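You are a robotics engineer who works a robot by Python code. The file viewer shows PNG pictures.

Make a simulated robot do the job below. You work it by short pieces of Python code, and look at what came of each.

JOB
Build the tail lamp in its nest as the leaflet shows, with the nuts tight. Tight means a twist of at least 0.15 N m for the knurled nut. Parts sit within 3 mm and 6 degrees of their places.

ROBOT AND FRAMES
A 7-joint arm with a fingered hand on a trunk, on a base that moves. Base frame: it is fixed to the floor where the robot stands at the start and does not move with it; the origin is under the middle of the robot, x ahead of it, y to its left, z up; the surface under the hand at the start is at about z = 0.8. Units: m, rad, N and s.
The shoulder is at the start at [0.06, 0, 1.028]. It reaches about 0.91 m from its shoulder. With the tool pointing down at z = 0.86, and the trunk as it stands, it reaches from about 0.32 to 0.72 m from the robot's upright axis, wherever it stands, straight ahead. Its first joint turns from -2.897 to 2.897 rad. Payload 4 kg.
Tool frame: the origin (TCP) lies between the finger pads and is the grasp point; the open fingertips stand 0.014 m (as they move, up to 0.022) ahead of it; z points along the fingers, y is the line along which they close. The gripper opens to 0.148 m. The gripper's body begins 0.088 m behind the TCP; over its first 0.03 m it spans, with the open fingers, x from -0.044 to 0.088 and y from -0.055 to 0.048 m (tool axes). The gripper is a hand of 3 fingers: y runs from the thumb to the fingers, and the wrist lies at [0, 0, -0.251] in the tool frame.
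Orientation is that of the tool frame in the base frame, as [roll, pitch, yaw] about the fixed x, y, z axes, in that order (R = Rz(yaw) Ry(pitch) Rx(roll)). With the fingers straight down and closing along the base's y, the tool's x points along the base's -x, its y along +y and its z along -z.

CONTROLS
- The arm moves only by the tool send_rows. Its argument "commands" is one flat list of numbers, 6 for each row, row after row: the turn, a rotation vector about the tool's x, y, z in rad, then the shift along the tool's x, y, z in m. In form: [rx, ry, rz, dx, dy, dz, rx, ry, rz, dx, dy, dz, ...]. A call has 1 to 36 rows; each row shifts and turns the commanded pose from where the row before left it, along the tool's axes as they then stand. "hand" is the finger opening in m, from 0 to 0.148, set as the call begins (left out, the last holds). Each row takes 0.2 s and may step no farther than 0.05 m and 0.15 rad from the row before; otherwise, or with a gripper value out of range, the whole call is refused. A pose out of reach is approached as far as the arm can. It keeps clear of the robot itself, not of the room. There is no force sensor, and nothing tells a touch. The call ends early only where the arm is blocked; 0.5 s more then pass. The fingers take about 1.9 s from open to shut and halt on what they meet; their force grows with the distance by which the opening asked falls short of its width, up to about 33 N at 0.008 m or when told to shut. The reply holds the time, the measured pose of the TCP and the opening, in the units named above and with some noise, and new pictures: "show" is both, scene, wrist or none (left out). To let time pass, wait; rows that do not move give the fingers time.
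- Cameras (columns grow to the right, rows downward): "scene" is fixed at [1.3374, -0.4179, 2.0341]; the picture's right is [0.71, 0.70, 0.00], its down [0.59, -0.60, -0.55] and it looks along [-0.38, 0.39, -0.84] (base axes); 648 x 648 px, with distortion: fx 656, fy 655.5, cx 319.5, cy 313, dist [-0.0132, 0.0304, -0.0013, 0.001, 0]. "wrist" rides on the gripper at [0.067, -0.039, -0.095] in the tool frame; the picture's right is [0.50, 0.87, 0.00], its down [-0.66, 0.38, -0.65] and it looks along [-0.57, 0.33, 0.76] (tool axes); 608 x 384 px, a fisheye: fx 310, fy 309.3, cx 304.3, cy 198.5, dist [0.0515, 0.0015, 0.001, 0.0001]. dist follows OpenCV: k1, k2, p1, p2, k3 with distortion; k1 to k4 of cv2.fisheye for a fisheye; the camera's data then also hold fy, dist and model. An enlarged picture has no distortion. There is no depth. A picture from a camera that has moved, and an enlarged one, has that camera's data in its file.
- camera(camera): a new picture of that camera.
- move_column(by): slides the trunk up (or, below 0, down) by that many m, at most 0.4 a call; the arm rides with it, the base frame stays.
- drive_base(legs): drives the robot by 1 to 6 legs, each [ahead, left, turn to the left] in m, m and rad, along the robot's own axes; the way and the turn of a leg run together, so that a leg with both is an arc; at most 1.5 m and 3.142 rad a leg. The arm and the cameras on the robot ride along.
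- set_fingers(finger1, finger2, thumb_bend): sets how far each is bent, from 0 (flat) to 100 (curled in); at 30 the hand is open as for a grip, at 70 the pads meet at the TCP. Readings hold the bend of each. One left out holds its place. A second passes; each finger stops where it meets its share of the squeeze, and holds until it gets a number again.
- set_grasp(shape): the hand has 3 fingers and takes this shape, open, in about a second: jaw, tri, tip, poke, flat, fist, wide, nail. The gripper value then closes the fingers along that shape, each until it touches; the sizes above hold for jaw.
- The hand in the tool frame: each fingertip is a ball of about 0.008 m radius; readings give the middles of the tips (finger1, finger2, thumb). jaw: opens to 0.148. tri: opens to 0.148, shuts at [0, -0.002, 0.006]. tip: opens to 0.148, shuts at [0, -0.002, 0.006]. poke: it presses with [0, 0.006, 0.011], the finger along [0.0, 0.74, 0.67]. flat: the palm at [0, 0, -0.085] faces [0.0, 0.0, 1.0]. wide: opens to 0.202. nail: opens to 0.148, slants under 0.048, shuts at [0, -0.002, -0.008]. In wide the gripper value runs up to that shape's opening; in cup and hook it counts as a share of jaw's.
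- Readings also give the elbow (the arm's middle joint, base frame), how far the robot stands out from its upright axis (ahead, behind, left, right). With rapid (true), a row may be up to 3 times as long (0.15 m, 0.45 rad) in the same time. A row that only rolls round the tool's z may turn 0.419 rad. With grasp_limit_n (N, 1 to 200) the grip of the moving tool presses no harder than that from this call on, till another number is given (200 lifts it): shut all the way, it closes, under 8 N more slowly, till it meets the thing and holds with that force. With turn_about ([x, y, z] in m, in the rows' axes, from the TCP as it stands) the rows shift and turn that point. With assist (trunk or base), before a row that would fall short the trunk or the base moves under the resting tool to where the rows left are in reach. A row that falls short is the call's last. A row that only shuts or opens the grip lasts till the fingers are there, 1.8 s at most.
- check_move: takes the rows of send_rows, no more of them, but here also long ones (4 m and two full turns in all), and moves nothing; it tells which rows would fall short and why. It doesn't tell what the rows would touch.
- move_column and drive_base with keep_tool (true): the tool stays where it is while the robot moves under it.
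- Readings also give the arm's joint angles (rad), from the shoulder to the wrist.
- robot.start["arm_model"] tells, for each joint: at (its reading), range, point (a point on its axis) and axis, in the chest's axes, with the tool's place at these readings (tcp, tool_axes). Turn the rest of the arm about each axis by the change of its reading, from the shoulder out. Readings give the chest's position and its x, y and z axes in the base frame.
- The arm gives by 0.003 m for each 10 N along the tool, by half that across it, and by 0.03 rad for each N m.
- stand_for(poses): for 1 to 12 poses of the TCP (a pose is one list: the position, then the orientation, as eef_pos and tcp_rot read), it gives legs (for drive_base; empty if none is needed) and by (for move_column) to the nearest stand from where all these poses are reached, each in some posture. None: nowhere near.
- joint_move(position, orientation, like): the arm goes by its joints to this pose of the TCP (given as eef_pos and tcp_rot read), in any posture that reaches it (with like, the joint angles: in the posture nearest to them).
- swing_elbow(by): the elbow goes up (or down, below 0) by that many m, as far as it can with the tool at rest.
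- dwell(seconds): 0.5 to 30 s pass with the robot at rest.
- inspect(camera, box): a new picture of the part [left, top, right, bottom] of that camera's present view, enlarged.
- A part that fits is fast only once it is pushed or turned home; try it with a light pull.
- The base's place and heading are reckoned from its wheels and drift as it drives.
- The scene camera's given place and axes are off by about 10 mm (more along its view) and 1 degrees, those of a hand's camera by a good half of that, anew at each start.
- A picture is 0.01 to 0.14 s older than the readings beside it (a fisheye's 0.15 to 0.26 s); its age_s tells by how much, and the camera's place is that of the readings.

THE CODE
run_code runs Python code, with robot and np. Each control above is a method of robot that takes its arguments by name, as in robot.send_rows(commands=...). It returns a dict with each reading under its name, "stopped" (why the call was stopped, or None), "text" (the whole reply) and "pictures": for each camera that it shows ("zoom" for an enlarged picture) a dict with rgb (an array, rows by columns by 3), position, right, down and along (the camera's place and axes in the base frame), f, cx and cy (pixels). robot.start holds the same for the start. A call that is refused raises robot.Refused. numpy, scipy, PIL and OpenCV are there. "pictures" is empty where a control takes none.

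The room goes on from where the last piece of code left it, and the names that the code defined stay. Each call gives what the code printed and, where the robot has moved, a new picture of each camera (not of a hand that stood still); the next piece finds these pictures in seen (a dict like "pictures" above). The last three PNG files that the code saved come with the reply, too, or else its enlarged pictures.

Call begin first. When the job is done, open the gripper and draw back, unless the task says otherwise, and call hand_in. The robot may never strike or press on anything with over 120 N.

Request:
begin()

```text
The code runs in /workdir/runs/start0.
t: 0.0
eef_pos: [0.4187, -0.185, 1.0433]
tcp_rot: [3.141, -0.001, 3.141]
gripper_width: 0.1479
shape: jaw
bend: [30.0, 30.0, 30.0]
fingertips: [[0.0713, 0.0406, 0.0056], [-0.0715, 0.0414, 0.0062], [0.0, -0.083, 0.0056]]
joint angles: [0.209, 0.154, -0.302, 1.728, 0.047, 1.267, -2.093]
elbow: [0.1395, -0.0291, 1.356]
trunk travel left (down, up): [-0.463, 0.127]
robot x, y, heading: [-0.003, 0.0011, -0.003]
stands out: [0.502, 0.285, 0.337, 0.277]
chest position: [0.0007, 0.0002, 1.0279]
chest axes: [[1.0, 0.0, 0.0], [0.0, 1.0, 0.0], [0.0, 0.0, 1.0]]
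at 0 s; pictures: scene, wrist
```

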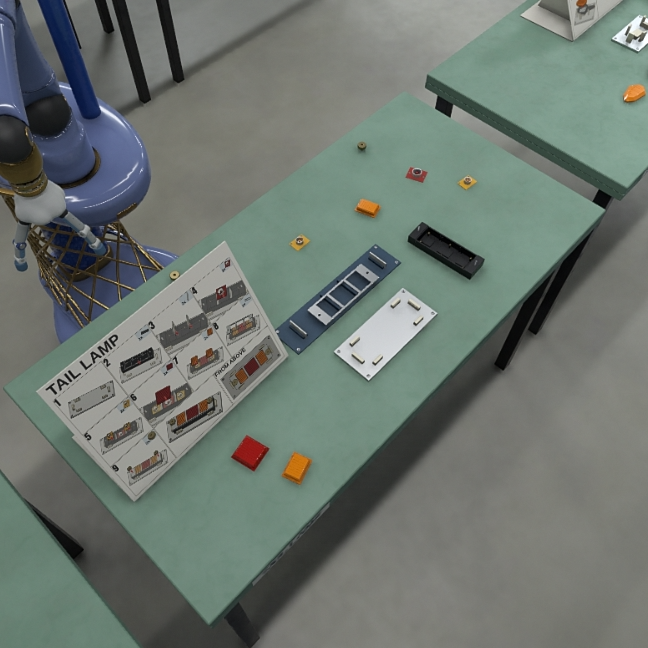

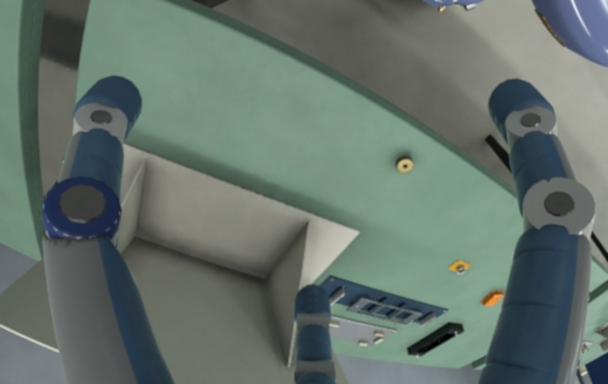

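```python
from PIL import Image
import cv2
print({k:(v if k not in('pictures','text') else None) for k,v in robot.start.items()})
r=robot.inspect(camera='scene', box=[30,230,300,500])
z=r['pictures']['zoom']; print(z['rgb'].shape, {k:v for k,v in z.items() if k!='rgb'})
Image.fromarray(z['rgb']).save('leaf.png')
```

```text
{'stopped': None, 'text': None, 't': 0.0, 'eef_pos': [0.4187, -0.185, 1.0433], 'tcp_rot': [3.141, -0.001, 3.141], 'gripper_width': 0.1479, 'shape': 'jaw', 'bend': [30.0, 30.0, 30.0], 'fingertips': [[0.0713, 0.0406, 0.0056], [-0.0715, 0.0414, 0.0062], [0.0, -0.083, 0.0056]], 'joint angles': [0.209, 0.154, -0.302, 1.728, 0.047, 1.267, -2.093], 'elbow': [0.1395, -0.0291, 1.356], 'trunk travel left (down, up)': [-0.463, 0.127], 'robot x, y, heading': [-0.003, 0.0011, -0.003], 'stands out': [0.502, 0.285, 0.337, 0.277], 'chest position': [0.0007, 0.0002, 1.0279], 'chest axes': [[1.0, 0.0, 0.0], [0.0, 1.0, 0.0], [0.0, 0.0, 1.0]], 'pictures': None, 'arm_model': {'at': [0.20926, 0.15324, -0.30229, 1.72788, 0.04782, 1.26763, -2.09352], 'range': [[-2.86234, 2.86234], [-1.46608, 2.05949], [-2.56563, 2.56563], [0.03491, 2.56563], [-2.86234, 2.86234], [-2.00713, 2.00713], [-3.00197, 3.00197]], 'point': [[0.06, 0.0, -0.1617], [0.06, 0.0, 0.0002], [0.075, -0.0032, 0.1], [0.1416, -0.0285, 0.3275], [0.2375, -0.0817, 0.3315], [0.4194, -0.1864, 0.2658], [0.4194, -0.1864, 0.1958]], 'axis': [[0.0, 0.0, -1.0], [0.2077, 0.9782, 0.0], [0.1492, -0.0317, 0.9883], [0.4861, 0.8727, -0.0454], [0.8271, -0.4762, -0.2985], [0.499, 0.8666, 0.0003], [0.0002, 0.0002, -1.0]], 'slides': [False, False, False, False, False, False, False], 'tcp': [0.4195, -0.1864, 0.0151], 'tool_axes': [[-1.0, -0.0002, -0.0002], [-0.0002, 1.0, 0.0002], [0.0002, 0.0002, -1.0]]}}
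(648, 648, 3) {'position': array([ 1.3374, -0.4179,  2.0341]), 'right': array([0.7131, 0.701 , 0.    ]), 'down': array([ 0.5877, -0.5979, -0.5451]), 'along': array([-0.3821,  0.3887, -0.8384]), 'f': 1568.4, 'cx': 694.5, 'cy': 198.6, 'age_s': 0.078}
at 0 s; pictures: leaf.png
```

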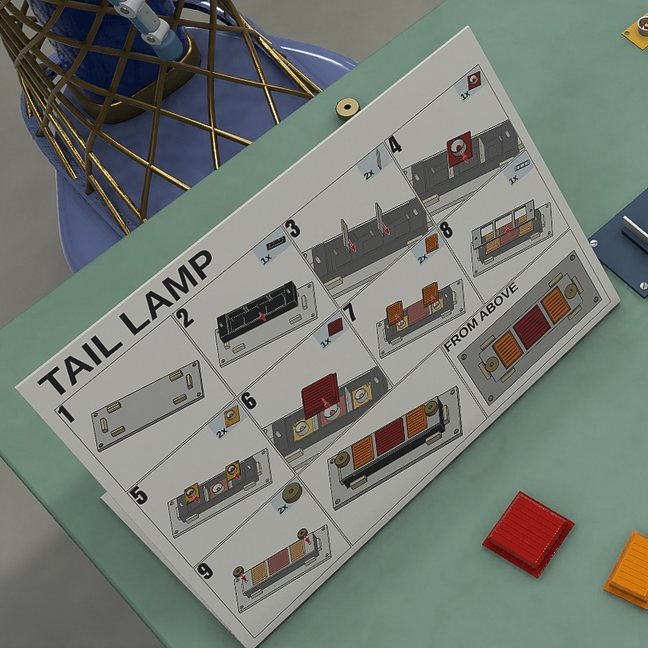

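```python
def zoom(box,name,cam='scene'):
    r=robot.inspect(camera=cam, box=box)
    z=r['pictures']['zoom']; Image.fromarray(z['rgb']).save(name); return z
z1=zoom([90,310,200,420],'a.png')
z2=zoom([150,250,260,360],'b.png')
z3=zoom([180,300,290,410],'c.png')
```

```text
at 0 s; pictures: a.png, b.png, c.png
```

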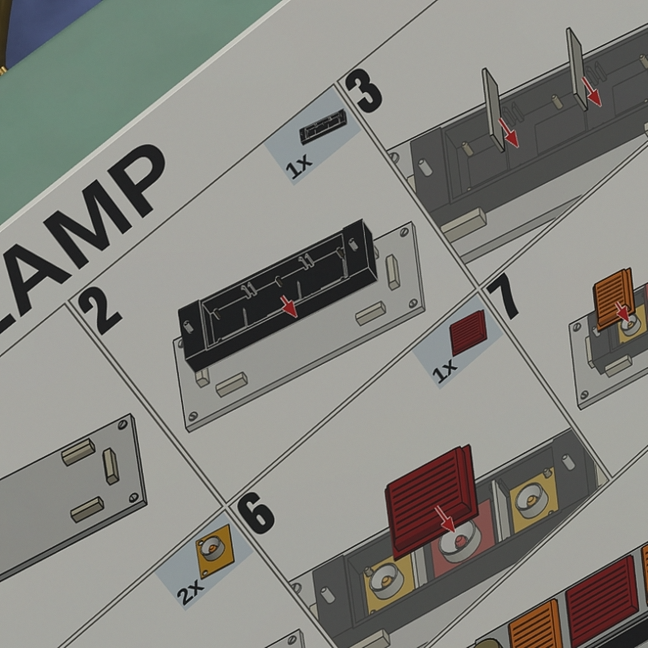

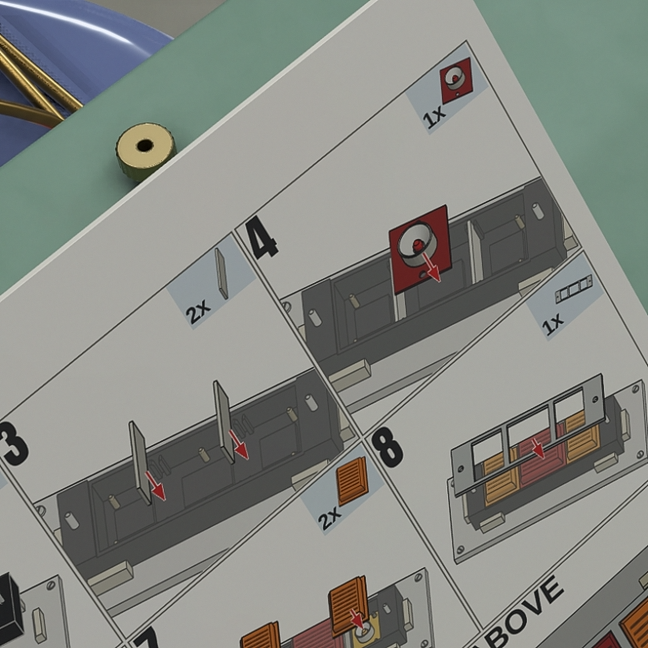

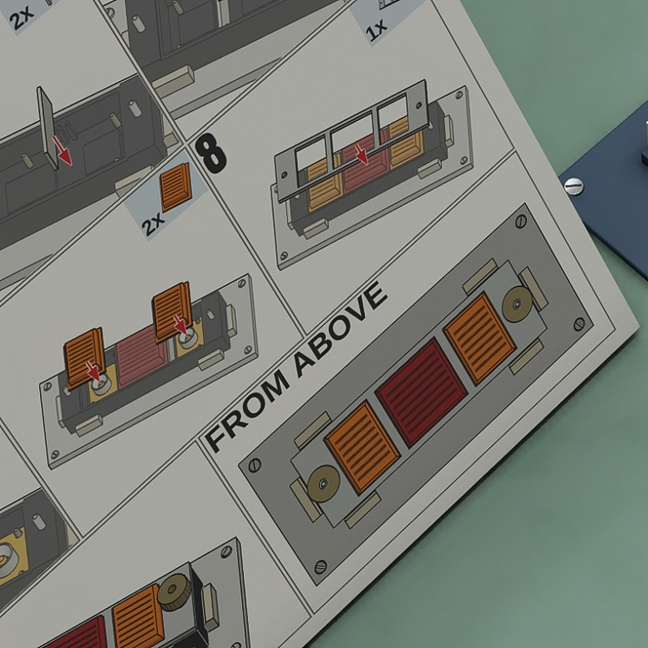

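```python
z1=zoom([50,360,160,470],'a.png')
z2=zoom([90,395,200,505],'b.png')
z3=zoom([135,345,245,455],'c.png')
```

```text
at 0 s; pictures: a.png, b.png, c.png
```

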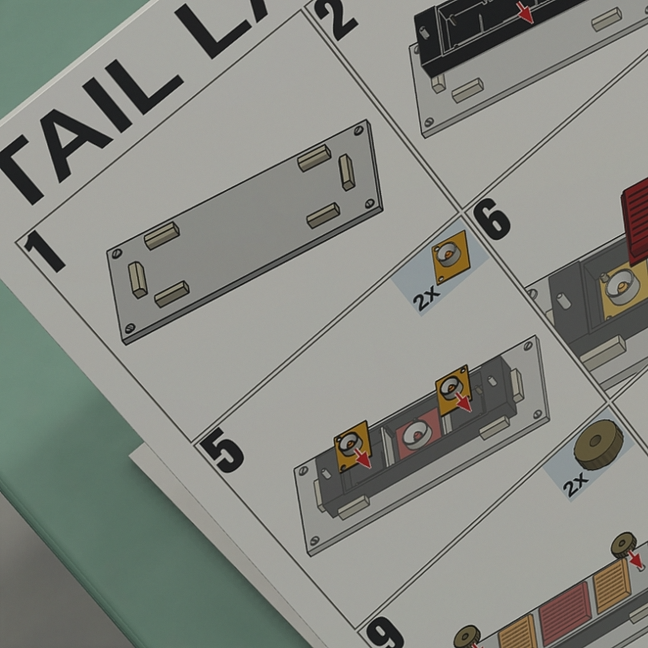

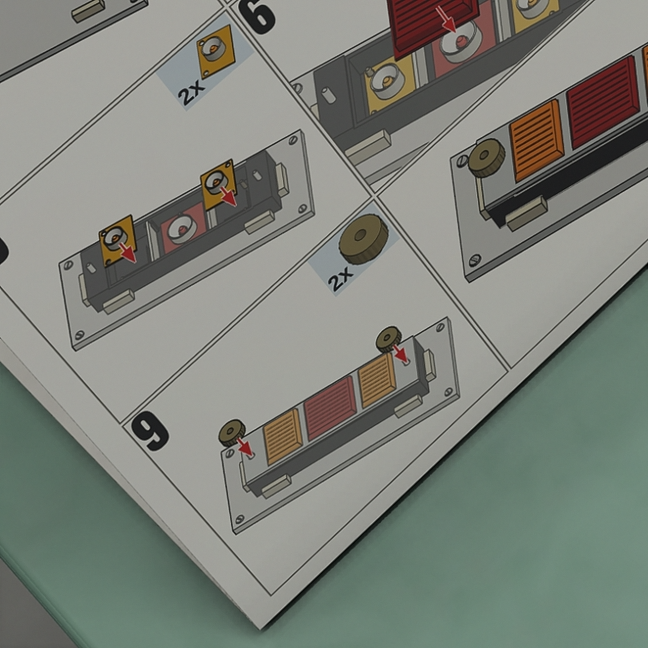

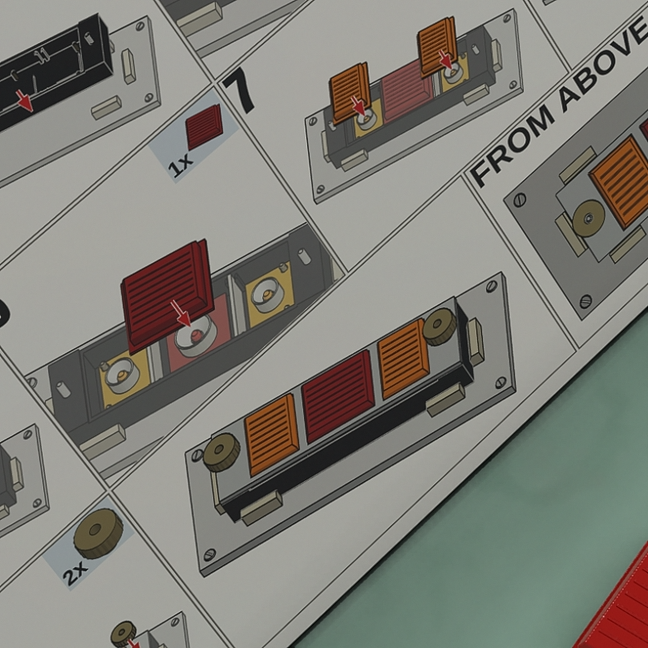

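```python
z1=zoom([270,230,450,410],'a.png')
z2=zoom([340,130,500,290],'b.png')
z3=zoom([215,400,325,510],'c.png')
```

```text
at 0 s; pictures: a.png, b.png, c.png
```

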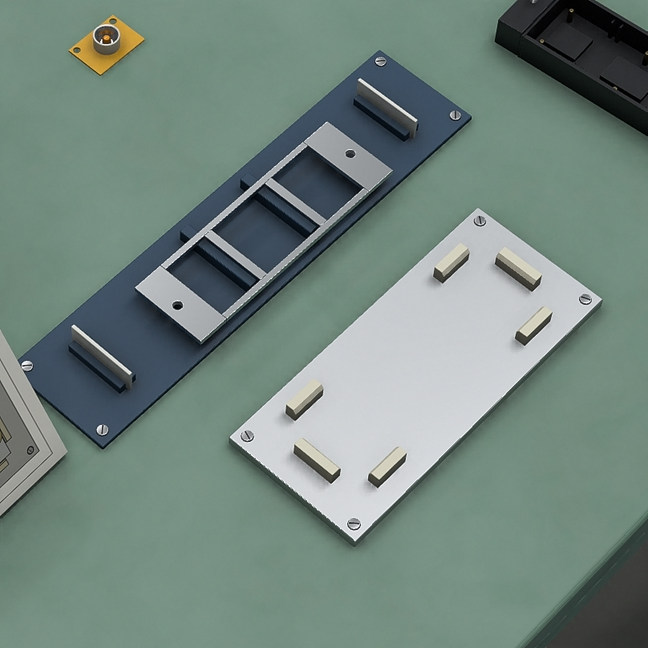

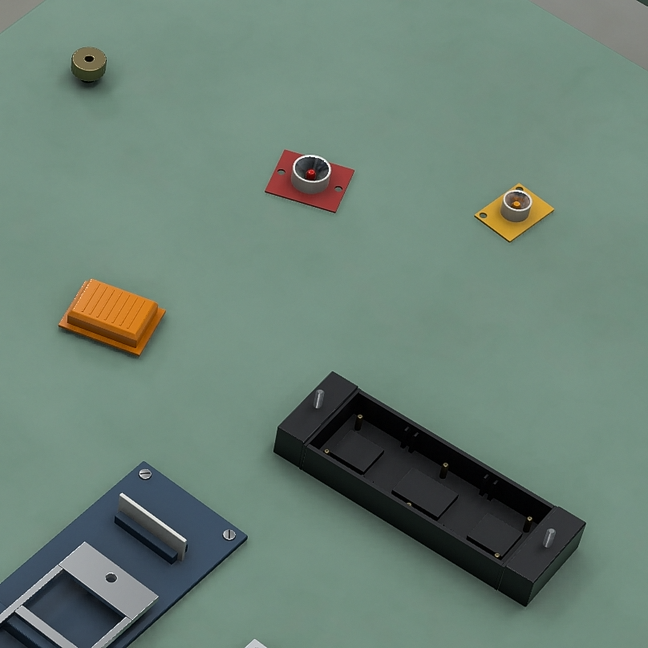

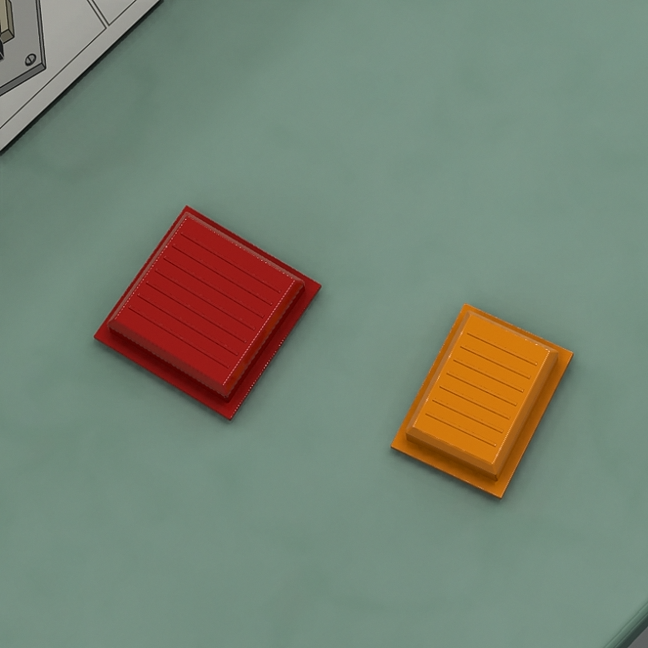

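```python
z1=zoom([400,205,490,295],'a.png')
z2=zoom([398,145,484,231],'b.png')
z3=zoom([275,220,365,310],'c.png')
S=robot.start['pictures']['scene']; print({k:v for k,v in S.items() if k!='rgb'})
W=robot.start['pictures']['wrist']; print({k:v for k,v in W.items() if k!='rgb'})
def ray(p,u,v):
    f=p['f']; fy=p.get('fy',f)
    if 'dist' in p and p['dist'] is not None:
        K=np.array([[f,0,p['cx']],[0,fy,p['cy']],[0,0,1.]])
        pt=np.array([[[u,v]]],float)
        if 'fish' in str(p.get('model')):
            x,y=cv2.fisheye.undistortPoints(pt,K,np.array(p['dist'],float)).ravel()
        else:
            x,y=cv2.undistortPoints(pt,K,np.array(p['dist'],float)).ravel()
    else:
        x,y=(u-p['cx'])/f,(v-p['cy'])/fy
    d=x*np.array(p['right'])+y*np.array(p['down'])+np.array(p['along'])
    return np.array(p['position']),d/np.linalg.norm(d)
def onz(p,u,v,z):
    o,d=ray(p,u,v); return o+d*(z-o[2])/d[2]
for n,(u,v) in dict(nut1=(174,275),nut2=(361,147),redb=(416,174),yb1=(467,182),yb2=(299,242),ol1=(368,208),ol2=(297,467),rl=(250,452),hous=(446,250),nest=(386,335),bezel=(342,295),d1=(379,259),d2=(298,329),t1=(5,388),t2=(405,92),t3=(604,210),t4=(211,623),lf1=(134,500),lf2=(288,355)).items():
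    print(n,onz(S,u,v,0.8).round(3))
```

```text
{'position': array([ 1.3374, -0.4179,  2.0341]), 'right': array([0.7131, 0.701 , 0.    ]), 'down': array([ 0.5877, -0.5979, -0.5451]), 'along': array([-0.3821,  0.3887, -0.8384]), 'f': 656.0, 'cx': 319.5, 'cy': 313.0, 'fy': 655.5, 'dist': array([-0.0132,  0.0304, -0.0013,  0.001 ,  0.    ]), 'model': 'radial', 'age_s': 0.078}
{'position': array([ 0.3523, -0.226 ,  1.1376]), 'right': array([-5.003e-01,  8.658e-01, -1.000e-04]), 'down': array([0.6552, 0.3786, 0.6537]), 'along': array([ 0.566 ,  0.327 , -0.7567]), 'f': 310.0, 'cx': 304.3, 'cy': 198.5, 'fy': 309.3, 'dist': array([0.0515, 0.0015, 0.001 , 0.0001]), 'model': 'fisheye', 'age_s': 0.16}
nut1 [ 0.459 -0.008  0.8  ]
nut2 [0.481 0.612 0.8  ]
redb [0.651 0.638 0.8  ]
yb1 [0.764 0.708 0.8  ]
yb2 [0.596 0.265 0.8  ]
ol1 [0.642 0.463 0.8  ]
ol2 [ 0.995 -0.132  0.8  ]
rl [ 0.907 -0.176  0.8  ]
hous [0.865 0.495 0.8  ]
nest [0.92  0.215 0.8  ]
bezel [0.777 0.225 0.8  ]
d1 [0.768 0.362 0.8  ]
d2 [0.771 0.091 0.8  ]
t1 [ 0.437 -0.441  0.8  ]
t2 [0.419 0.867 0.8  ]
t3 [1.067 0.871 0.8  ]
t4 [ 1.088 -0.431  0.8  ]
lf1 [ 0.821 -0.395  0.8  ]
lf2 [0.802 0.03  0.8  ]
at 0 s; pictures: a.png, b.png, c.png
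```

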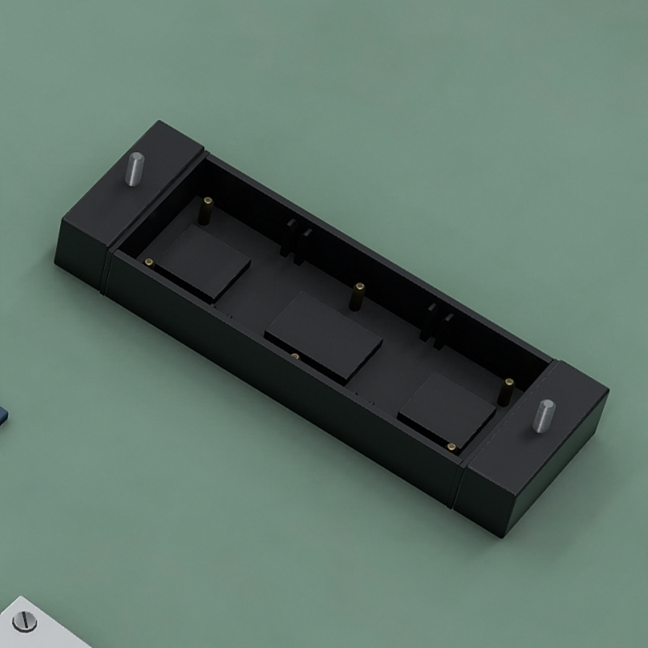

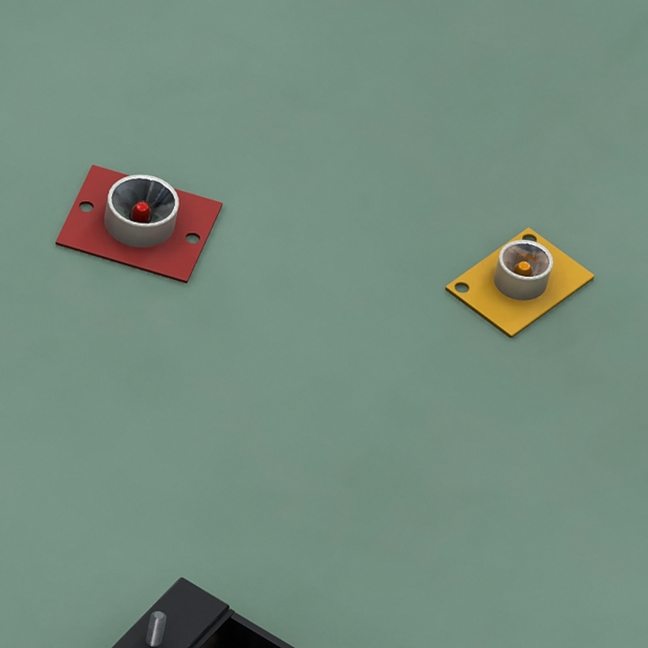

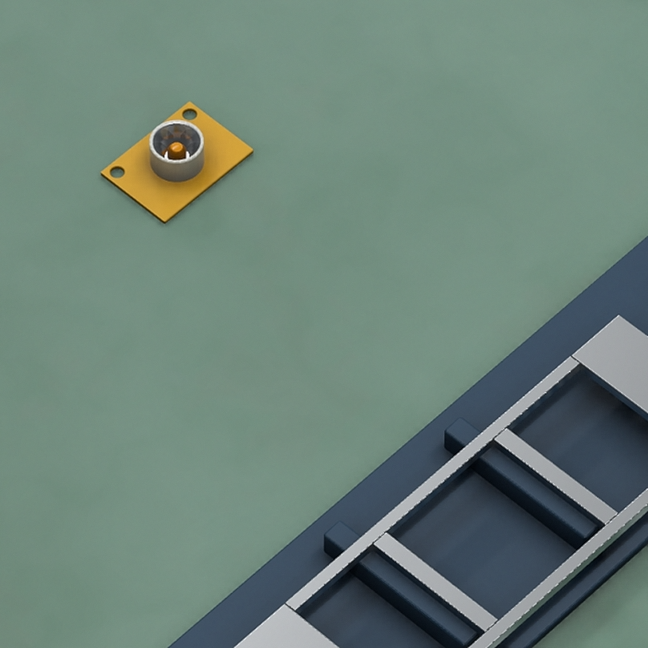

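```python
z1=zoom([0,60,300,360],'a.png')
for p in [[0.92,0.215,0.83],[0.995,-0.132,0.81],[0.865,0.495,0.82],[0.764,0.708,0.81]]:
    try:
        r=robot.stand_for(poses=[p+[np.pi,0,np.pi]]); print(p,r['text'])
    except Exception as e: print(e)
```

```text
[0.92, 0.215, 0.83] legs: [[0.375, 0.075, 0.0]]
by: 0.1
[0.995, -0.132, 0.81] legs: [[0.45, 0.0, 0.0]]
by: 0.1
[0.865, 0.495, 0.82] legs: [[0.375, 0.225, 0.0]]
by: 0.1
[0.764, 0.708, 0.81] legs: [[0.3, 0.375, 0.0]]
by: 0.1
at 0 s; pictures: scene, wrist, a.png
```

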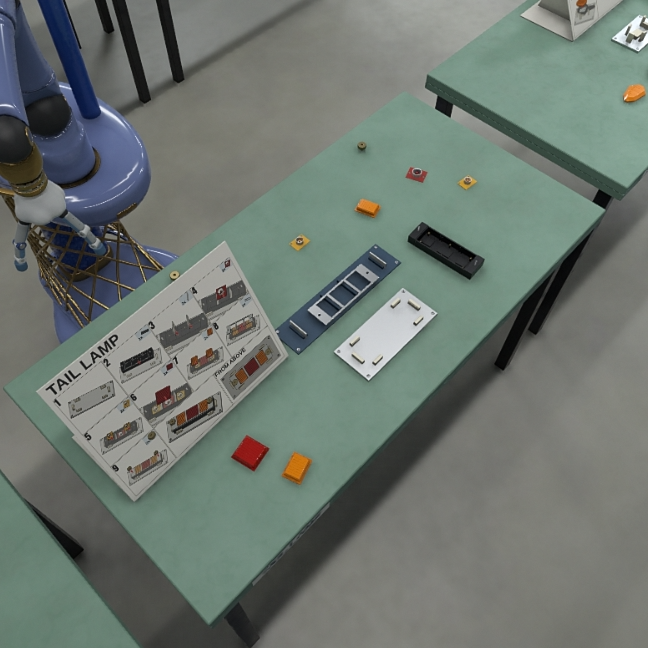

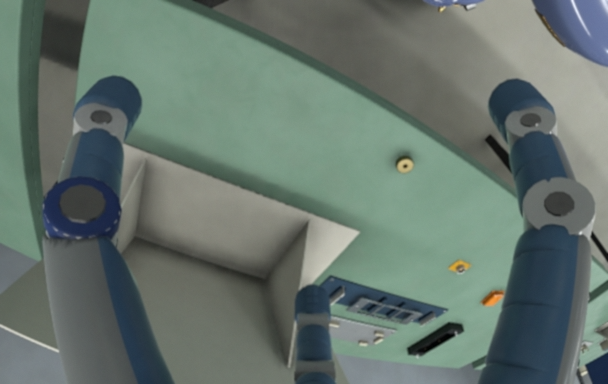

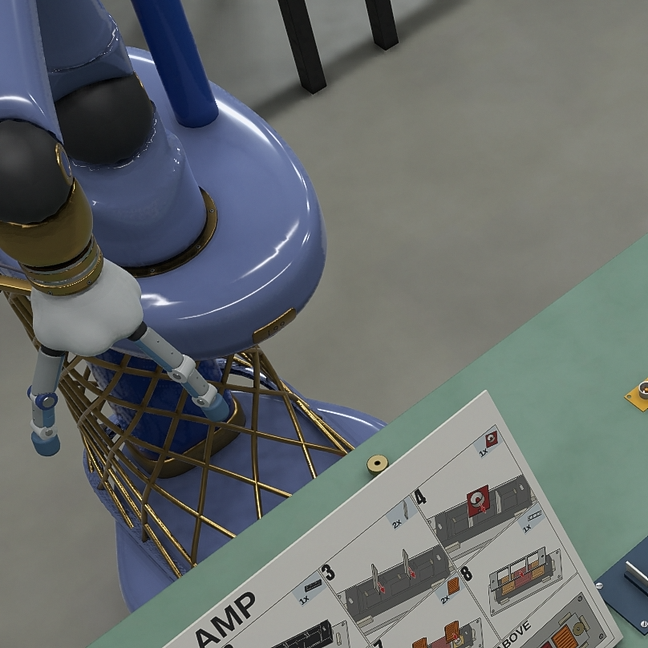

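```python
import time
r=robot.move_column(by=0.125); print(r['text'])
z1=zoom([0,40,320,360],'a.png')
def proj(p,X):
    X=np.atleast_2d(np.array(X,float))-np.array(p['position'])
    c=np.stack([X@np.array(p['right']),X@np.array(p['down']),X@np.array(p['along'])],1)
    f=p['f']; fy=p.get('fy',f)
    K=np.array([[f,0,p['cx']],[0,fy,p['cy']],[0,0,1.]])
    if p.get('dist') is not None:
        if 'fish' in str(p.get('model')):
            th=np.arctan2(np.hypot(c[:,0],c[:,1]),c[:,2]); k=p['dist']
            td=th*(1+k[0]*th**2+k[1]*th**4+k[2]*th**6+k[3]*th**8); rr=np.hypot(c[:,0],c[:,1])+1e-12
            return np.stack([f*td*c[:,0]/rr+p['cx'],fy*td*c[:,1]/rr+p['cy']],1)
        return cv2.projectPoints(c.reshape(-1,1,3),np.zeros(3),np.zeros(3),K,np.array(p['dist'],float))[0].reshape(-1,2)
    return np.stack([f*c[:,0]/c[:,2]+p['cx'],fy*c[:,1]/c[:,2]+p['cy']],1)
im=z1['rgb'].copy()
a=np.linspace(0,2*np.pi,90)
for zz,rr,col in [(0.99,0.2,(255,0,0)),(0.8,0.15,(0,255,0)),(0.3,0.28,(255,255,0))]:
    P=proj(z1,np.stack([rr*np.cos(a),rr*np.sin(a),0*a+zz],1))
    cv2.polylines(im,[P.astype(np.int32)],True,col,1)
Image.fromarray(im).save('b.png')
for u,v in [(427,76),(625,192),(524,0),(0,470),(135,648)]: print(onz(S,u,v,0.8).round(3))
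```

```text
t: 2.0
eef_pos: [0.4185, -0.1859, 1.1671]
tcp_rot: [3.141, -0.001, 3.141]
gripper_width: 0.1479
shape: jaw
bend: [30.0, 30.0, 30.0]
fingertips: [[0.0713, 0.0406, 0.0056], [-0.0715, 0.0414, 0.0062], [0.0, -0.083, 0.0056]]
joint angles: [0.218, 0.15, -0.293, 1.723, 0.045, 1.276, -2.093]
elbow: [0.1395, -0.0325, 1.479]
trunk travel left (down, up): [-0.588, 0.002]
robot x, y, heading: [-0.003, 0.0011, -0.003]
stands out: [0.502, 0.285, 0.337, 0.277]
chest position: [0.0, 0.0014, 1.1499]
chest axes: [[1.0, 0.0, 0.0], [0.0, 1.0, -0.0001], [0.0, 0.0001, 1.0]]
[0.418 0.967 0.8  ]
[1.072 0.962 0.8  ]
[0.398 1.485 0.8  ]
[ 0.587 -0.542  0.8  ]
[ 1.026 -0.546  0.8  ]
at 2 s; pictures: scene, wrist, a.png, b.png
```

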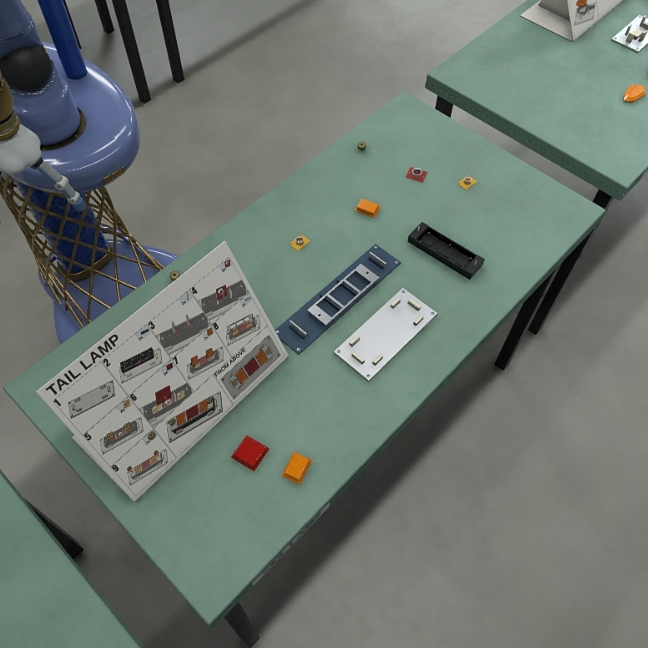

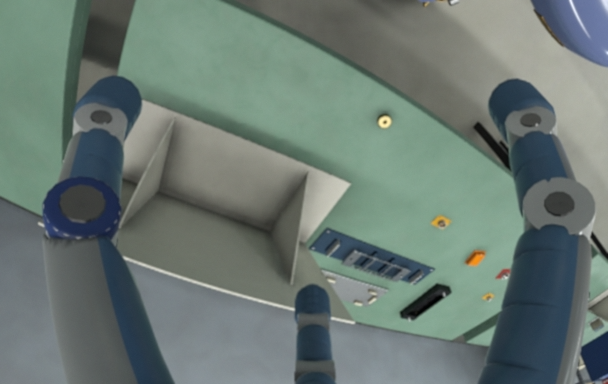

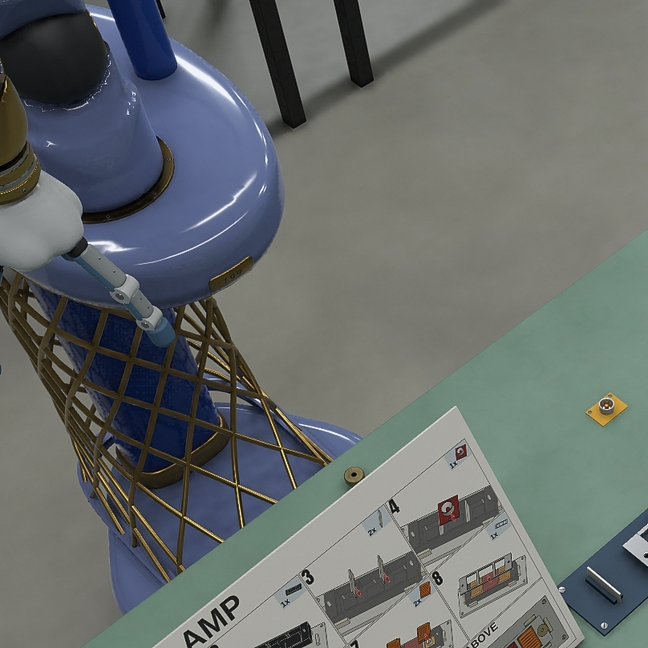

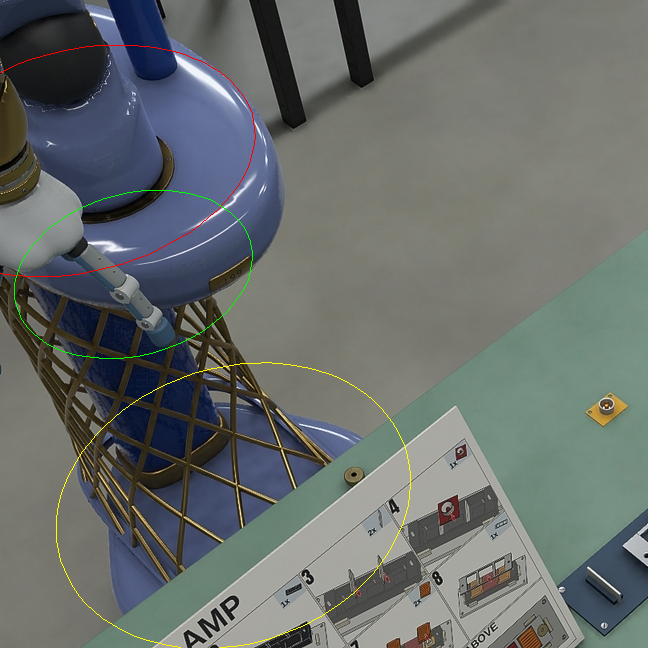

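```python
from scipy.spatial.transform import Rotation as Rot
ST={'r':r}
def upd(r):
    if 'eef_pos' in r: ST['r']=r
    return r
def pose():
    r=ST['r']; return np.array(r['eef_pos'],float),Rot.from_euler('xyz',r['tcp_rot']).as_matrix()
def Rdown(yaw=0.):
    # yaw = turn about base z from the start orientation (tool y along +y)
    return Rot.from_euler('z',yaw).as_matrix()@np.diag([-1.,1,-1])
def mkrows(p0,R0,p1,R1,step=0.04,rstep=0.13,n=None):
    rv=Rot.from_matrix(R0.T@R1).as_rotvec()
    if n is None: n=max(1,int(np.ceil(max(np.linalg.norm(p1-p0)/step,np.linalg.norm(rv)/rstep))))
    rows=[];R=R0.copy()
    for i in range(n):
        d=R.T@((p1-p0)/n); rows.append(list(rv/n)+list(d)); R=R@Rot.from_rotvec(rv/n).as_matrix()
    return rows
def send(rows,**kw):
    r=None
    for i in range(0,len(rows),36):
        r=upd(robot.send_rows(commands=[float(x) for row in rows[i:i+36] for x in row],**kw))
        if r['stopped']: print('STOPPED',r['stopped']); break
    return r
def eul(R): return [float(x) for x in Rot.from_matrix(R).as_euler('xyz')]
def brief(r=None):
    r=r or ST['r']
    print('t',r['t'],'pos',r['eef_pos'],'rot',r['tcp_rot'],'w',r['gripper_width'],'q',r['joint angles'],'base',r['robot x, y, heading'],'chest',r['chest position'][2])
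p,R=pose()
r=send(mkrows(p,R,np.array([0.40,0.15,1.17]),Rdown(0)))
brief()
p,R=pose()
R1=Rdown(np.radians(150))
print(robot.check_move(commands=[float(x) for row in mkrows(p,R,p,R1) for x in row])['text'])
```

```text
t 4.3 pos [0.3994, 0.1515, 1.1705] rot [-3.138, 0.0, -3.141] w 0.1479 q [-0.265, 0.051, 0.161, 1.829, -0.012, 1.264, -1.141] base [-0.003, 0.0011, -0.003] chest 1.1499
every row is in reach
fingertips at the last pose, as now bent (base frame): [[0.441, 0.078, 1.165], [0.319, 0.149, 1.164], [0.442, 0.22, 1.165]]
at 4 s; pictures: scene, wrist
```

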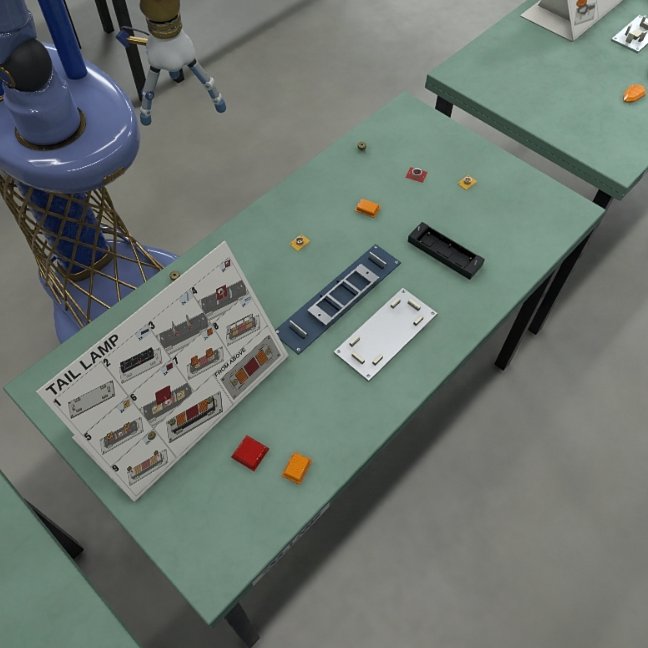

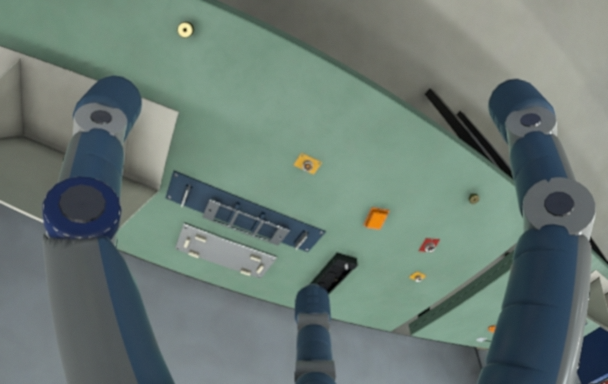

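```python
def go(p1,R1=None,step=0.04,rstep=0.13,n=None,**kw):
    p,R=pose()
    if R1 is None: R1=R
    return send(mkrows(p,R,np.array(p1,float),R1,step,rstep,n),**kw)
def Rlook(az,tilt):
    R=Rdown(np.radians(az-30))
    return R@Rot.from_rotvec(np.array([0.5,0.866,0])*np.radians(tilt)).as_matrix()
print(Rlook(0,30)@np.array([-0.57,0.33,0.76]), Rlook(0,-30)@np.array([-0.57,0.33,0.76]))
sg=30 if (Rlook(0,30)@np.array([-0.57,0.33,0.76]))[2]>-0.6 else -30
ims=[]
for az in [80,0,-80]:
    r=go([0.40,0.1,1.3],Rlook(az,sg),show='wrist'); brief()
    r=robot.camera(camera='wrist')
    ims.append(r['pictures']['wrist']['rgb'][::-1,::-1])
for i,im in enumerate(ims): Image.fromarray(im).resize((912,576)).save(f'l{i}.png')
```

```text
[ 1.90405566e-01  7.82435725e-04 -9.87494359e-01] [ 9.50390402e-01  7.92089183e-04 -3.28873010e-01]
t 6.3 pos [0.4018, 0.0982, 1.2995] rot [2.862, 0.452, -2.329] w 0.1479 q [-0.133, -0.124, -0.19, 1.717, 0.501, 1.489, -2.534] base [-0.003, 0.0011, -0.003] chest 1.1499
t 9.0 pos [0.399, 0.0985, 1.3005] rot [2.861, 0.451, 2.548] w 0.1479 q [0.211, -0.424, 0.414, 1.929, 0.063, 1.087, -0.841] base [-0.003, 0.0011, -0.003] chest 1.1499
t 11.7 pos [0.398, 0.1006, 1.2996] rot [2.866, 0.445, 1.158] w 0.1479 q [1.382, -0.346, 1.644, 1.496, -0.171, 1.669, 0.595] base [-0.003, 0.0011, -0.003] chest 1.153
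at 12 s; pictures: scene, wrist, l0.png, l1.png, l2.png
```

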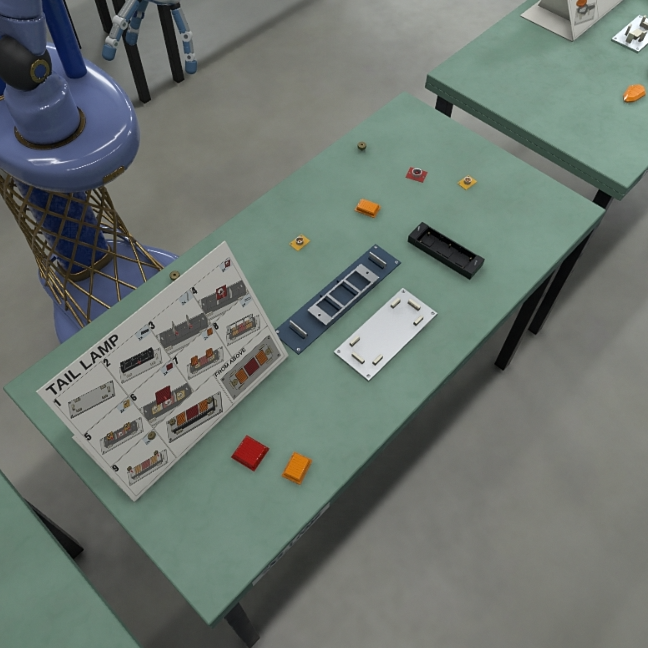

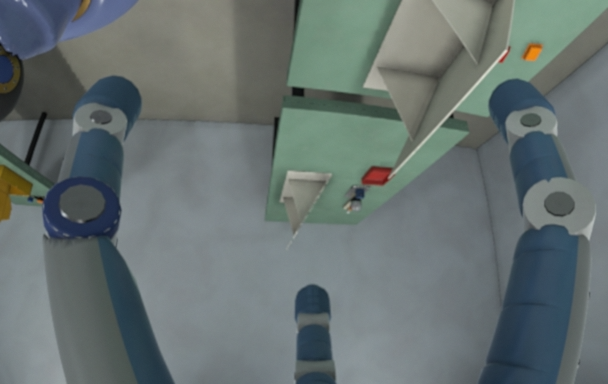

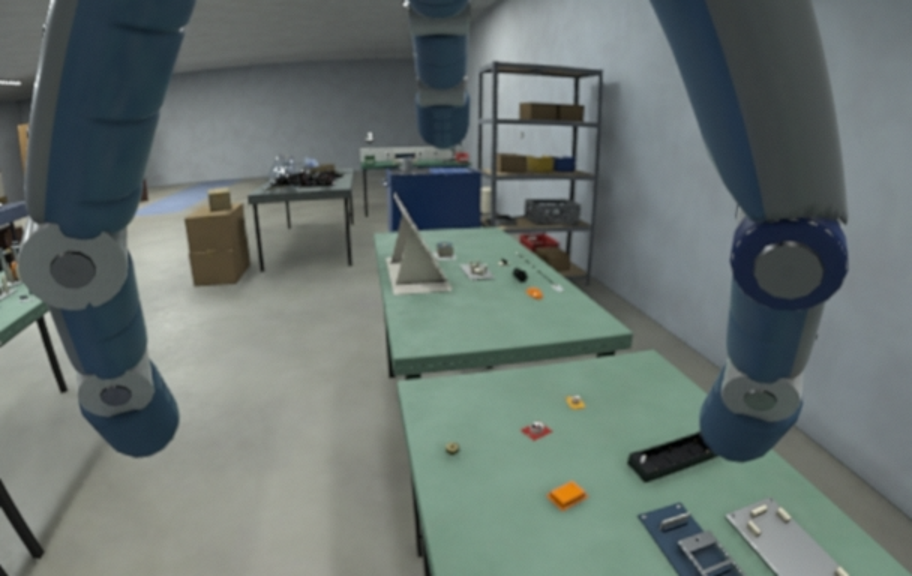

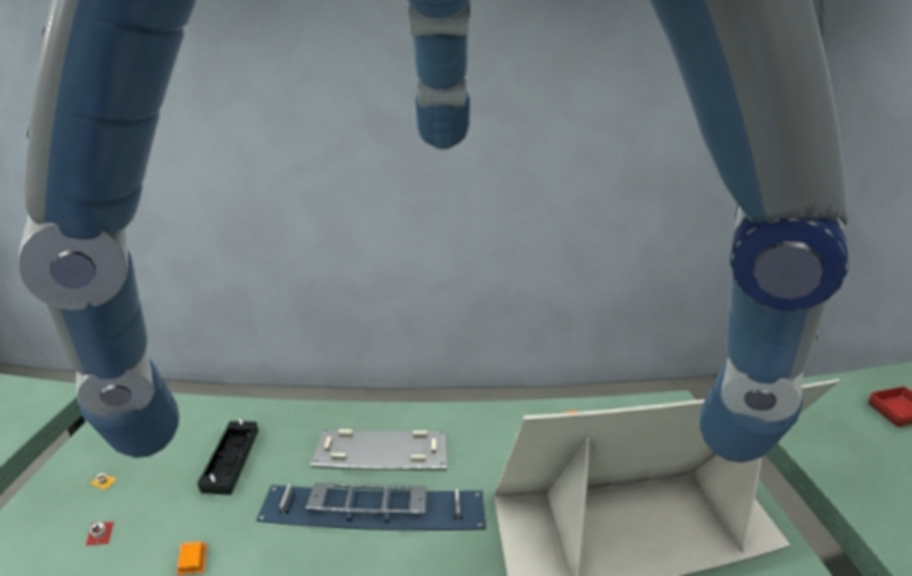

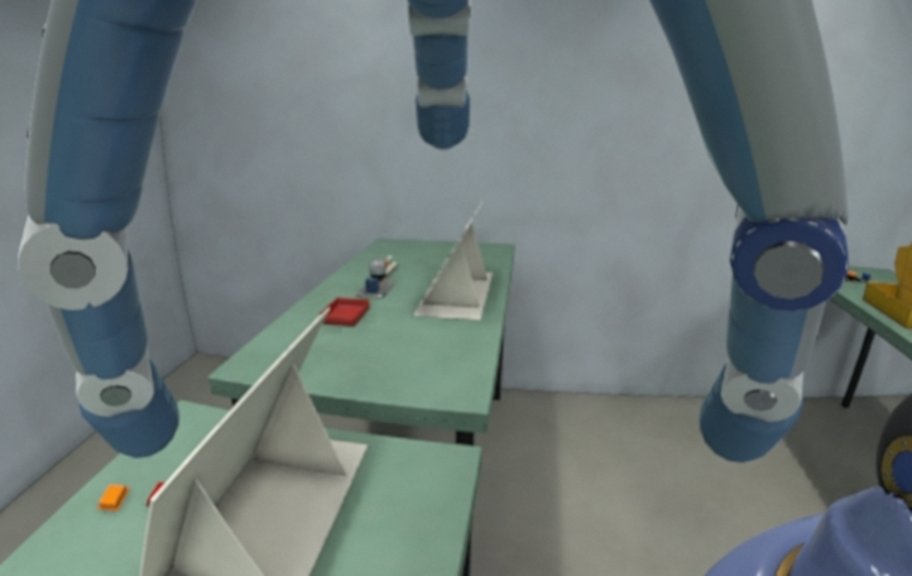

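```python
r=go([0.40,0.1,1.2],Rdown(0)); brief()
t0=ST['r']['t']
r=upd(robot.drive_base(legs=[[0.10,0.21,0]])); brief(); print(r['text'])
```

```text
t 15.3 pos [0.4019, 0.0996, 1.2002] rot [-3.14, 0.0, -3.139] w 0.1479 q [0.546, -0.014, 0.822, 1.813, 0.009, 1.337, -1.3] base [-0.003, 0.0011, -0.003] chest 1.1531
t 17.4 pos [0.5021, 0.3093, 1.2003] rot [-3.14, 0.002, -3.141] w 0.1479 q [0.546, -0.014, 0.822, 1.813, 0.009, 1.337, -1.299] base [0.1008, 0.2106, 0.005] chest 1.1531
t: 17.4
eef_pos: [0.5021, 0.3093, 1.2003]
tcp_rot: [-3.14, 0.002, -3.141]
gripper_width: 0.1479
shape: jaw
bend: [30.0, 30.0, 30.0]
fingertips: [[0.0713, 0.0406, 0.0056], [-0.0715, 0.0414, 0.0062], [0.0, -0.083, 0.0056]]
joint angles: [0.546, -0.014, 0.822, 1.813, 0.009, 1.337, -1.299]
elbow: [0.1915, 0.2212, 1.4896]
trunk travel left (down, up): [-0.588, 0.002]
robot x, y, heading: [0.1008, 0.2106, 0.005]
stands out: [0.485, 0.346, 0.337, 0.326]
chest position: [0.0993, 0.2095, 1.1531]
chest axes: [[1.0, -0.0004, 0.0], [0.0004, 1.0, 0.0001], [0.0, -0.0001, 1.0]]
at 17 s; pictures: scene, wrist
```

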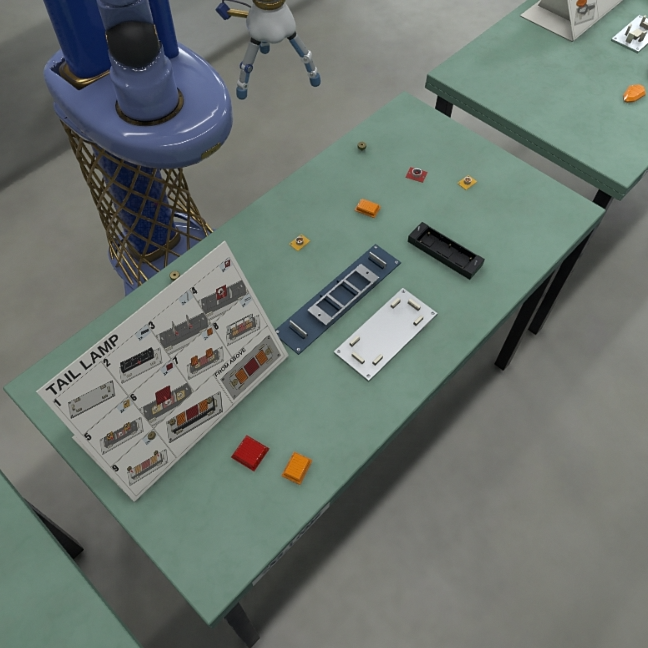

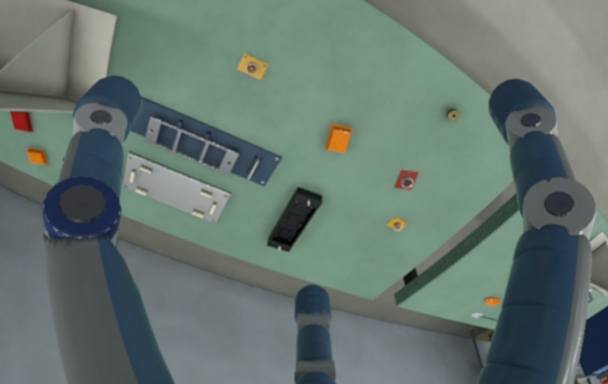

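```python
def chk(p1,R1=None,p0=None):
    p,R=pose()
    if R1 is None: R1=R
    rows=mkrows(p,R,np.array(p1,float),R1)
    return robot.check_move(commands=[float(x) for row in rows[:36] for x in row])['text']
R1=Rlook(-90,-25)
print(chk([0.27,0.66,1.1],R1))
r=go([0.27,0.66,1.1],R1); brief()
print(chk([0.27,0.66,0.80],R1))
```

```text
every row is in reach
fingertips at the last pose, as now bent (base frame): [[0.341, 0.694, 1.077], [0.27, 0.583, 1.129], [0.199, 0.695, 1.077]]
t 21.3 pos [0.2699, 0.6591, 1.1006] rot [2.912, 0.38, 0.998] w 0.1479 q [-0.974, 0.824, 0.771, 1.15, -0.497, 1.805, 2.21] base [0.1007, 0.2103, 0.005] chest 1.153
every row is in reach
fingertips at the last pose, as now bent (base frame): [[0.342, 0.697, 0.777], [0.271, 0.585, 0.828], [0.2, 0.697, 0.777]]
at 21 s; pictures: scene, wrist
```

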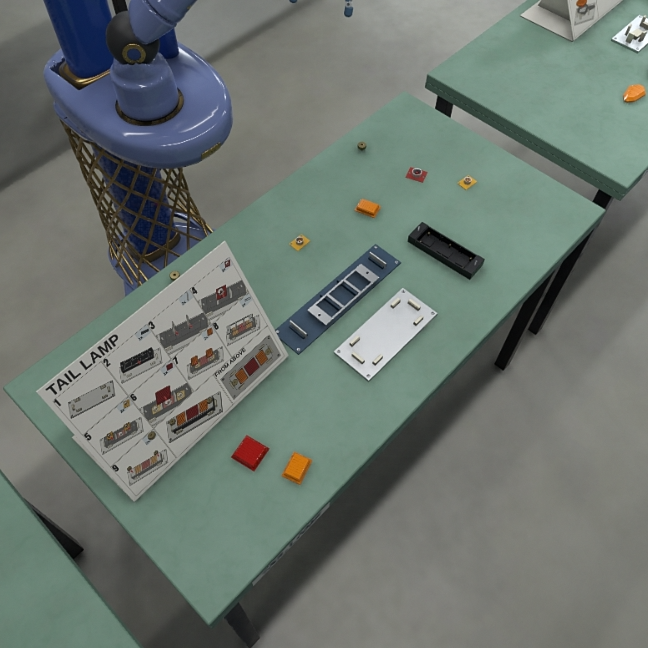

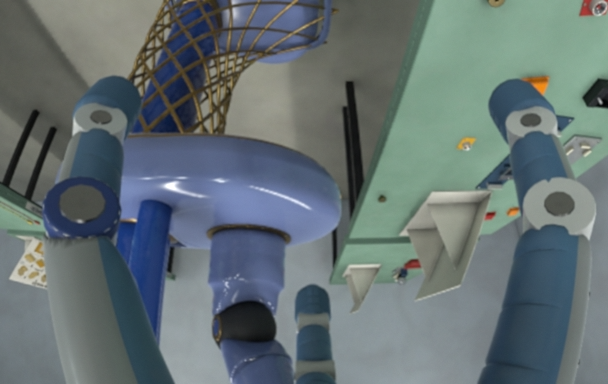

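```python
r=go([0.26,0.66,0.76],R1); brief()
r=robot.camera(camera='wrist'); w=r['pictures']['wrist']
def rectify(p,look,up,f=500,size=(900,700)):
    look=np.array(look,float);look/=np.linalg.norm(look); rt=np.cross(look,up); rt/=np.linalg.norm(rt); dn=np.cross(look,rt)
    u,v=np.meshgrid(np.arange(size[0]),np.arange(size[1]))
    D=((u-size[0]/2)/f)[...,None]*rt+((v-size[1]/2)/f)[...,None]*dn+look
    m=proj(p,D.reshape(-1,3)+np.array(p['position'])).reshape(size[1],size[0],2).astype(np.float32)
    return dict(rgb=cv2.remap(p['rgb'],m[...,0],m[...,1],cv2.INTER_CUBIC),position=p['position'],right=rt,down=dn,along=look,f=f,cx=size[0]/2,cy=size[1]/2)
q=rectify(w,[0,-1,0],[0,0,1],size=(900,900))
im=q['rgb'].copy()
for x in np.arange(0.1,0.5,0.05):
    for z in np.arange(0.5,1.05,0.05):
        u,v=proj(q,[x,0.21,z])[0]; cv2.circle(im,(int(u),int(v)),2,(255,0,0),-1)
        if abs(x-0.35)<1e-6: cv2.putText(im,'%.2f'%z,(int(u)+3,int(v)),0,0.4,(255,0,0))
        if abs(z-0.6)<1e-6: cv2.putText(im,'%.2f'%x,(int(u)-12,int(v)+14),0,0.4,(255,255,0))
Image.fromarray(im).save('a.png'); print(w['position'])
```

```text
t 23.8 pos [0.26, 0.6629, 0.7589] rot [2.913, 0.371, 1.01] w 0.1479 q [-1.072, 1.374, 0.597, 1.175, -0.724, 1.253, 2.306] base [0.1007, 0.2103, 0.005] chest 1.149
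[0.2586 0.7728 0.8118]
at 24 s; pictures: scene, wrist, a.png
```

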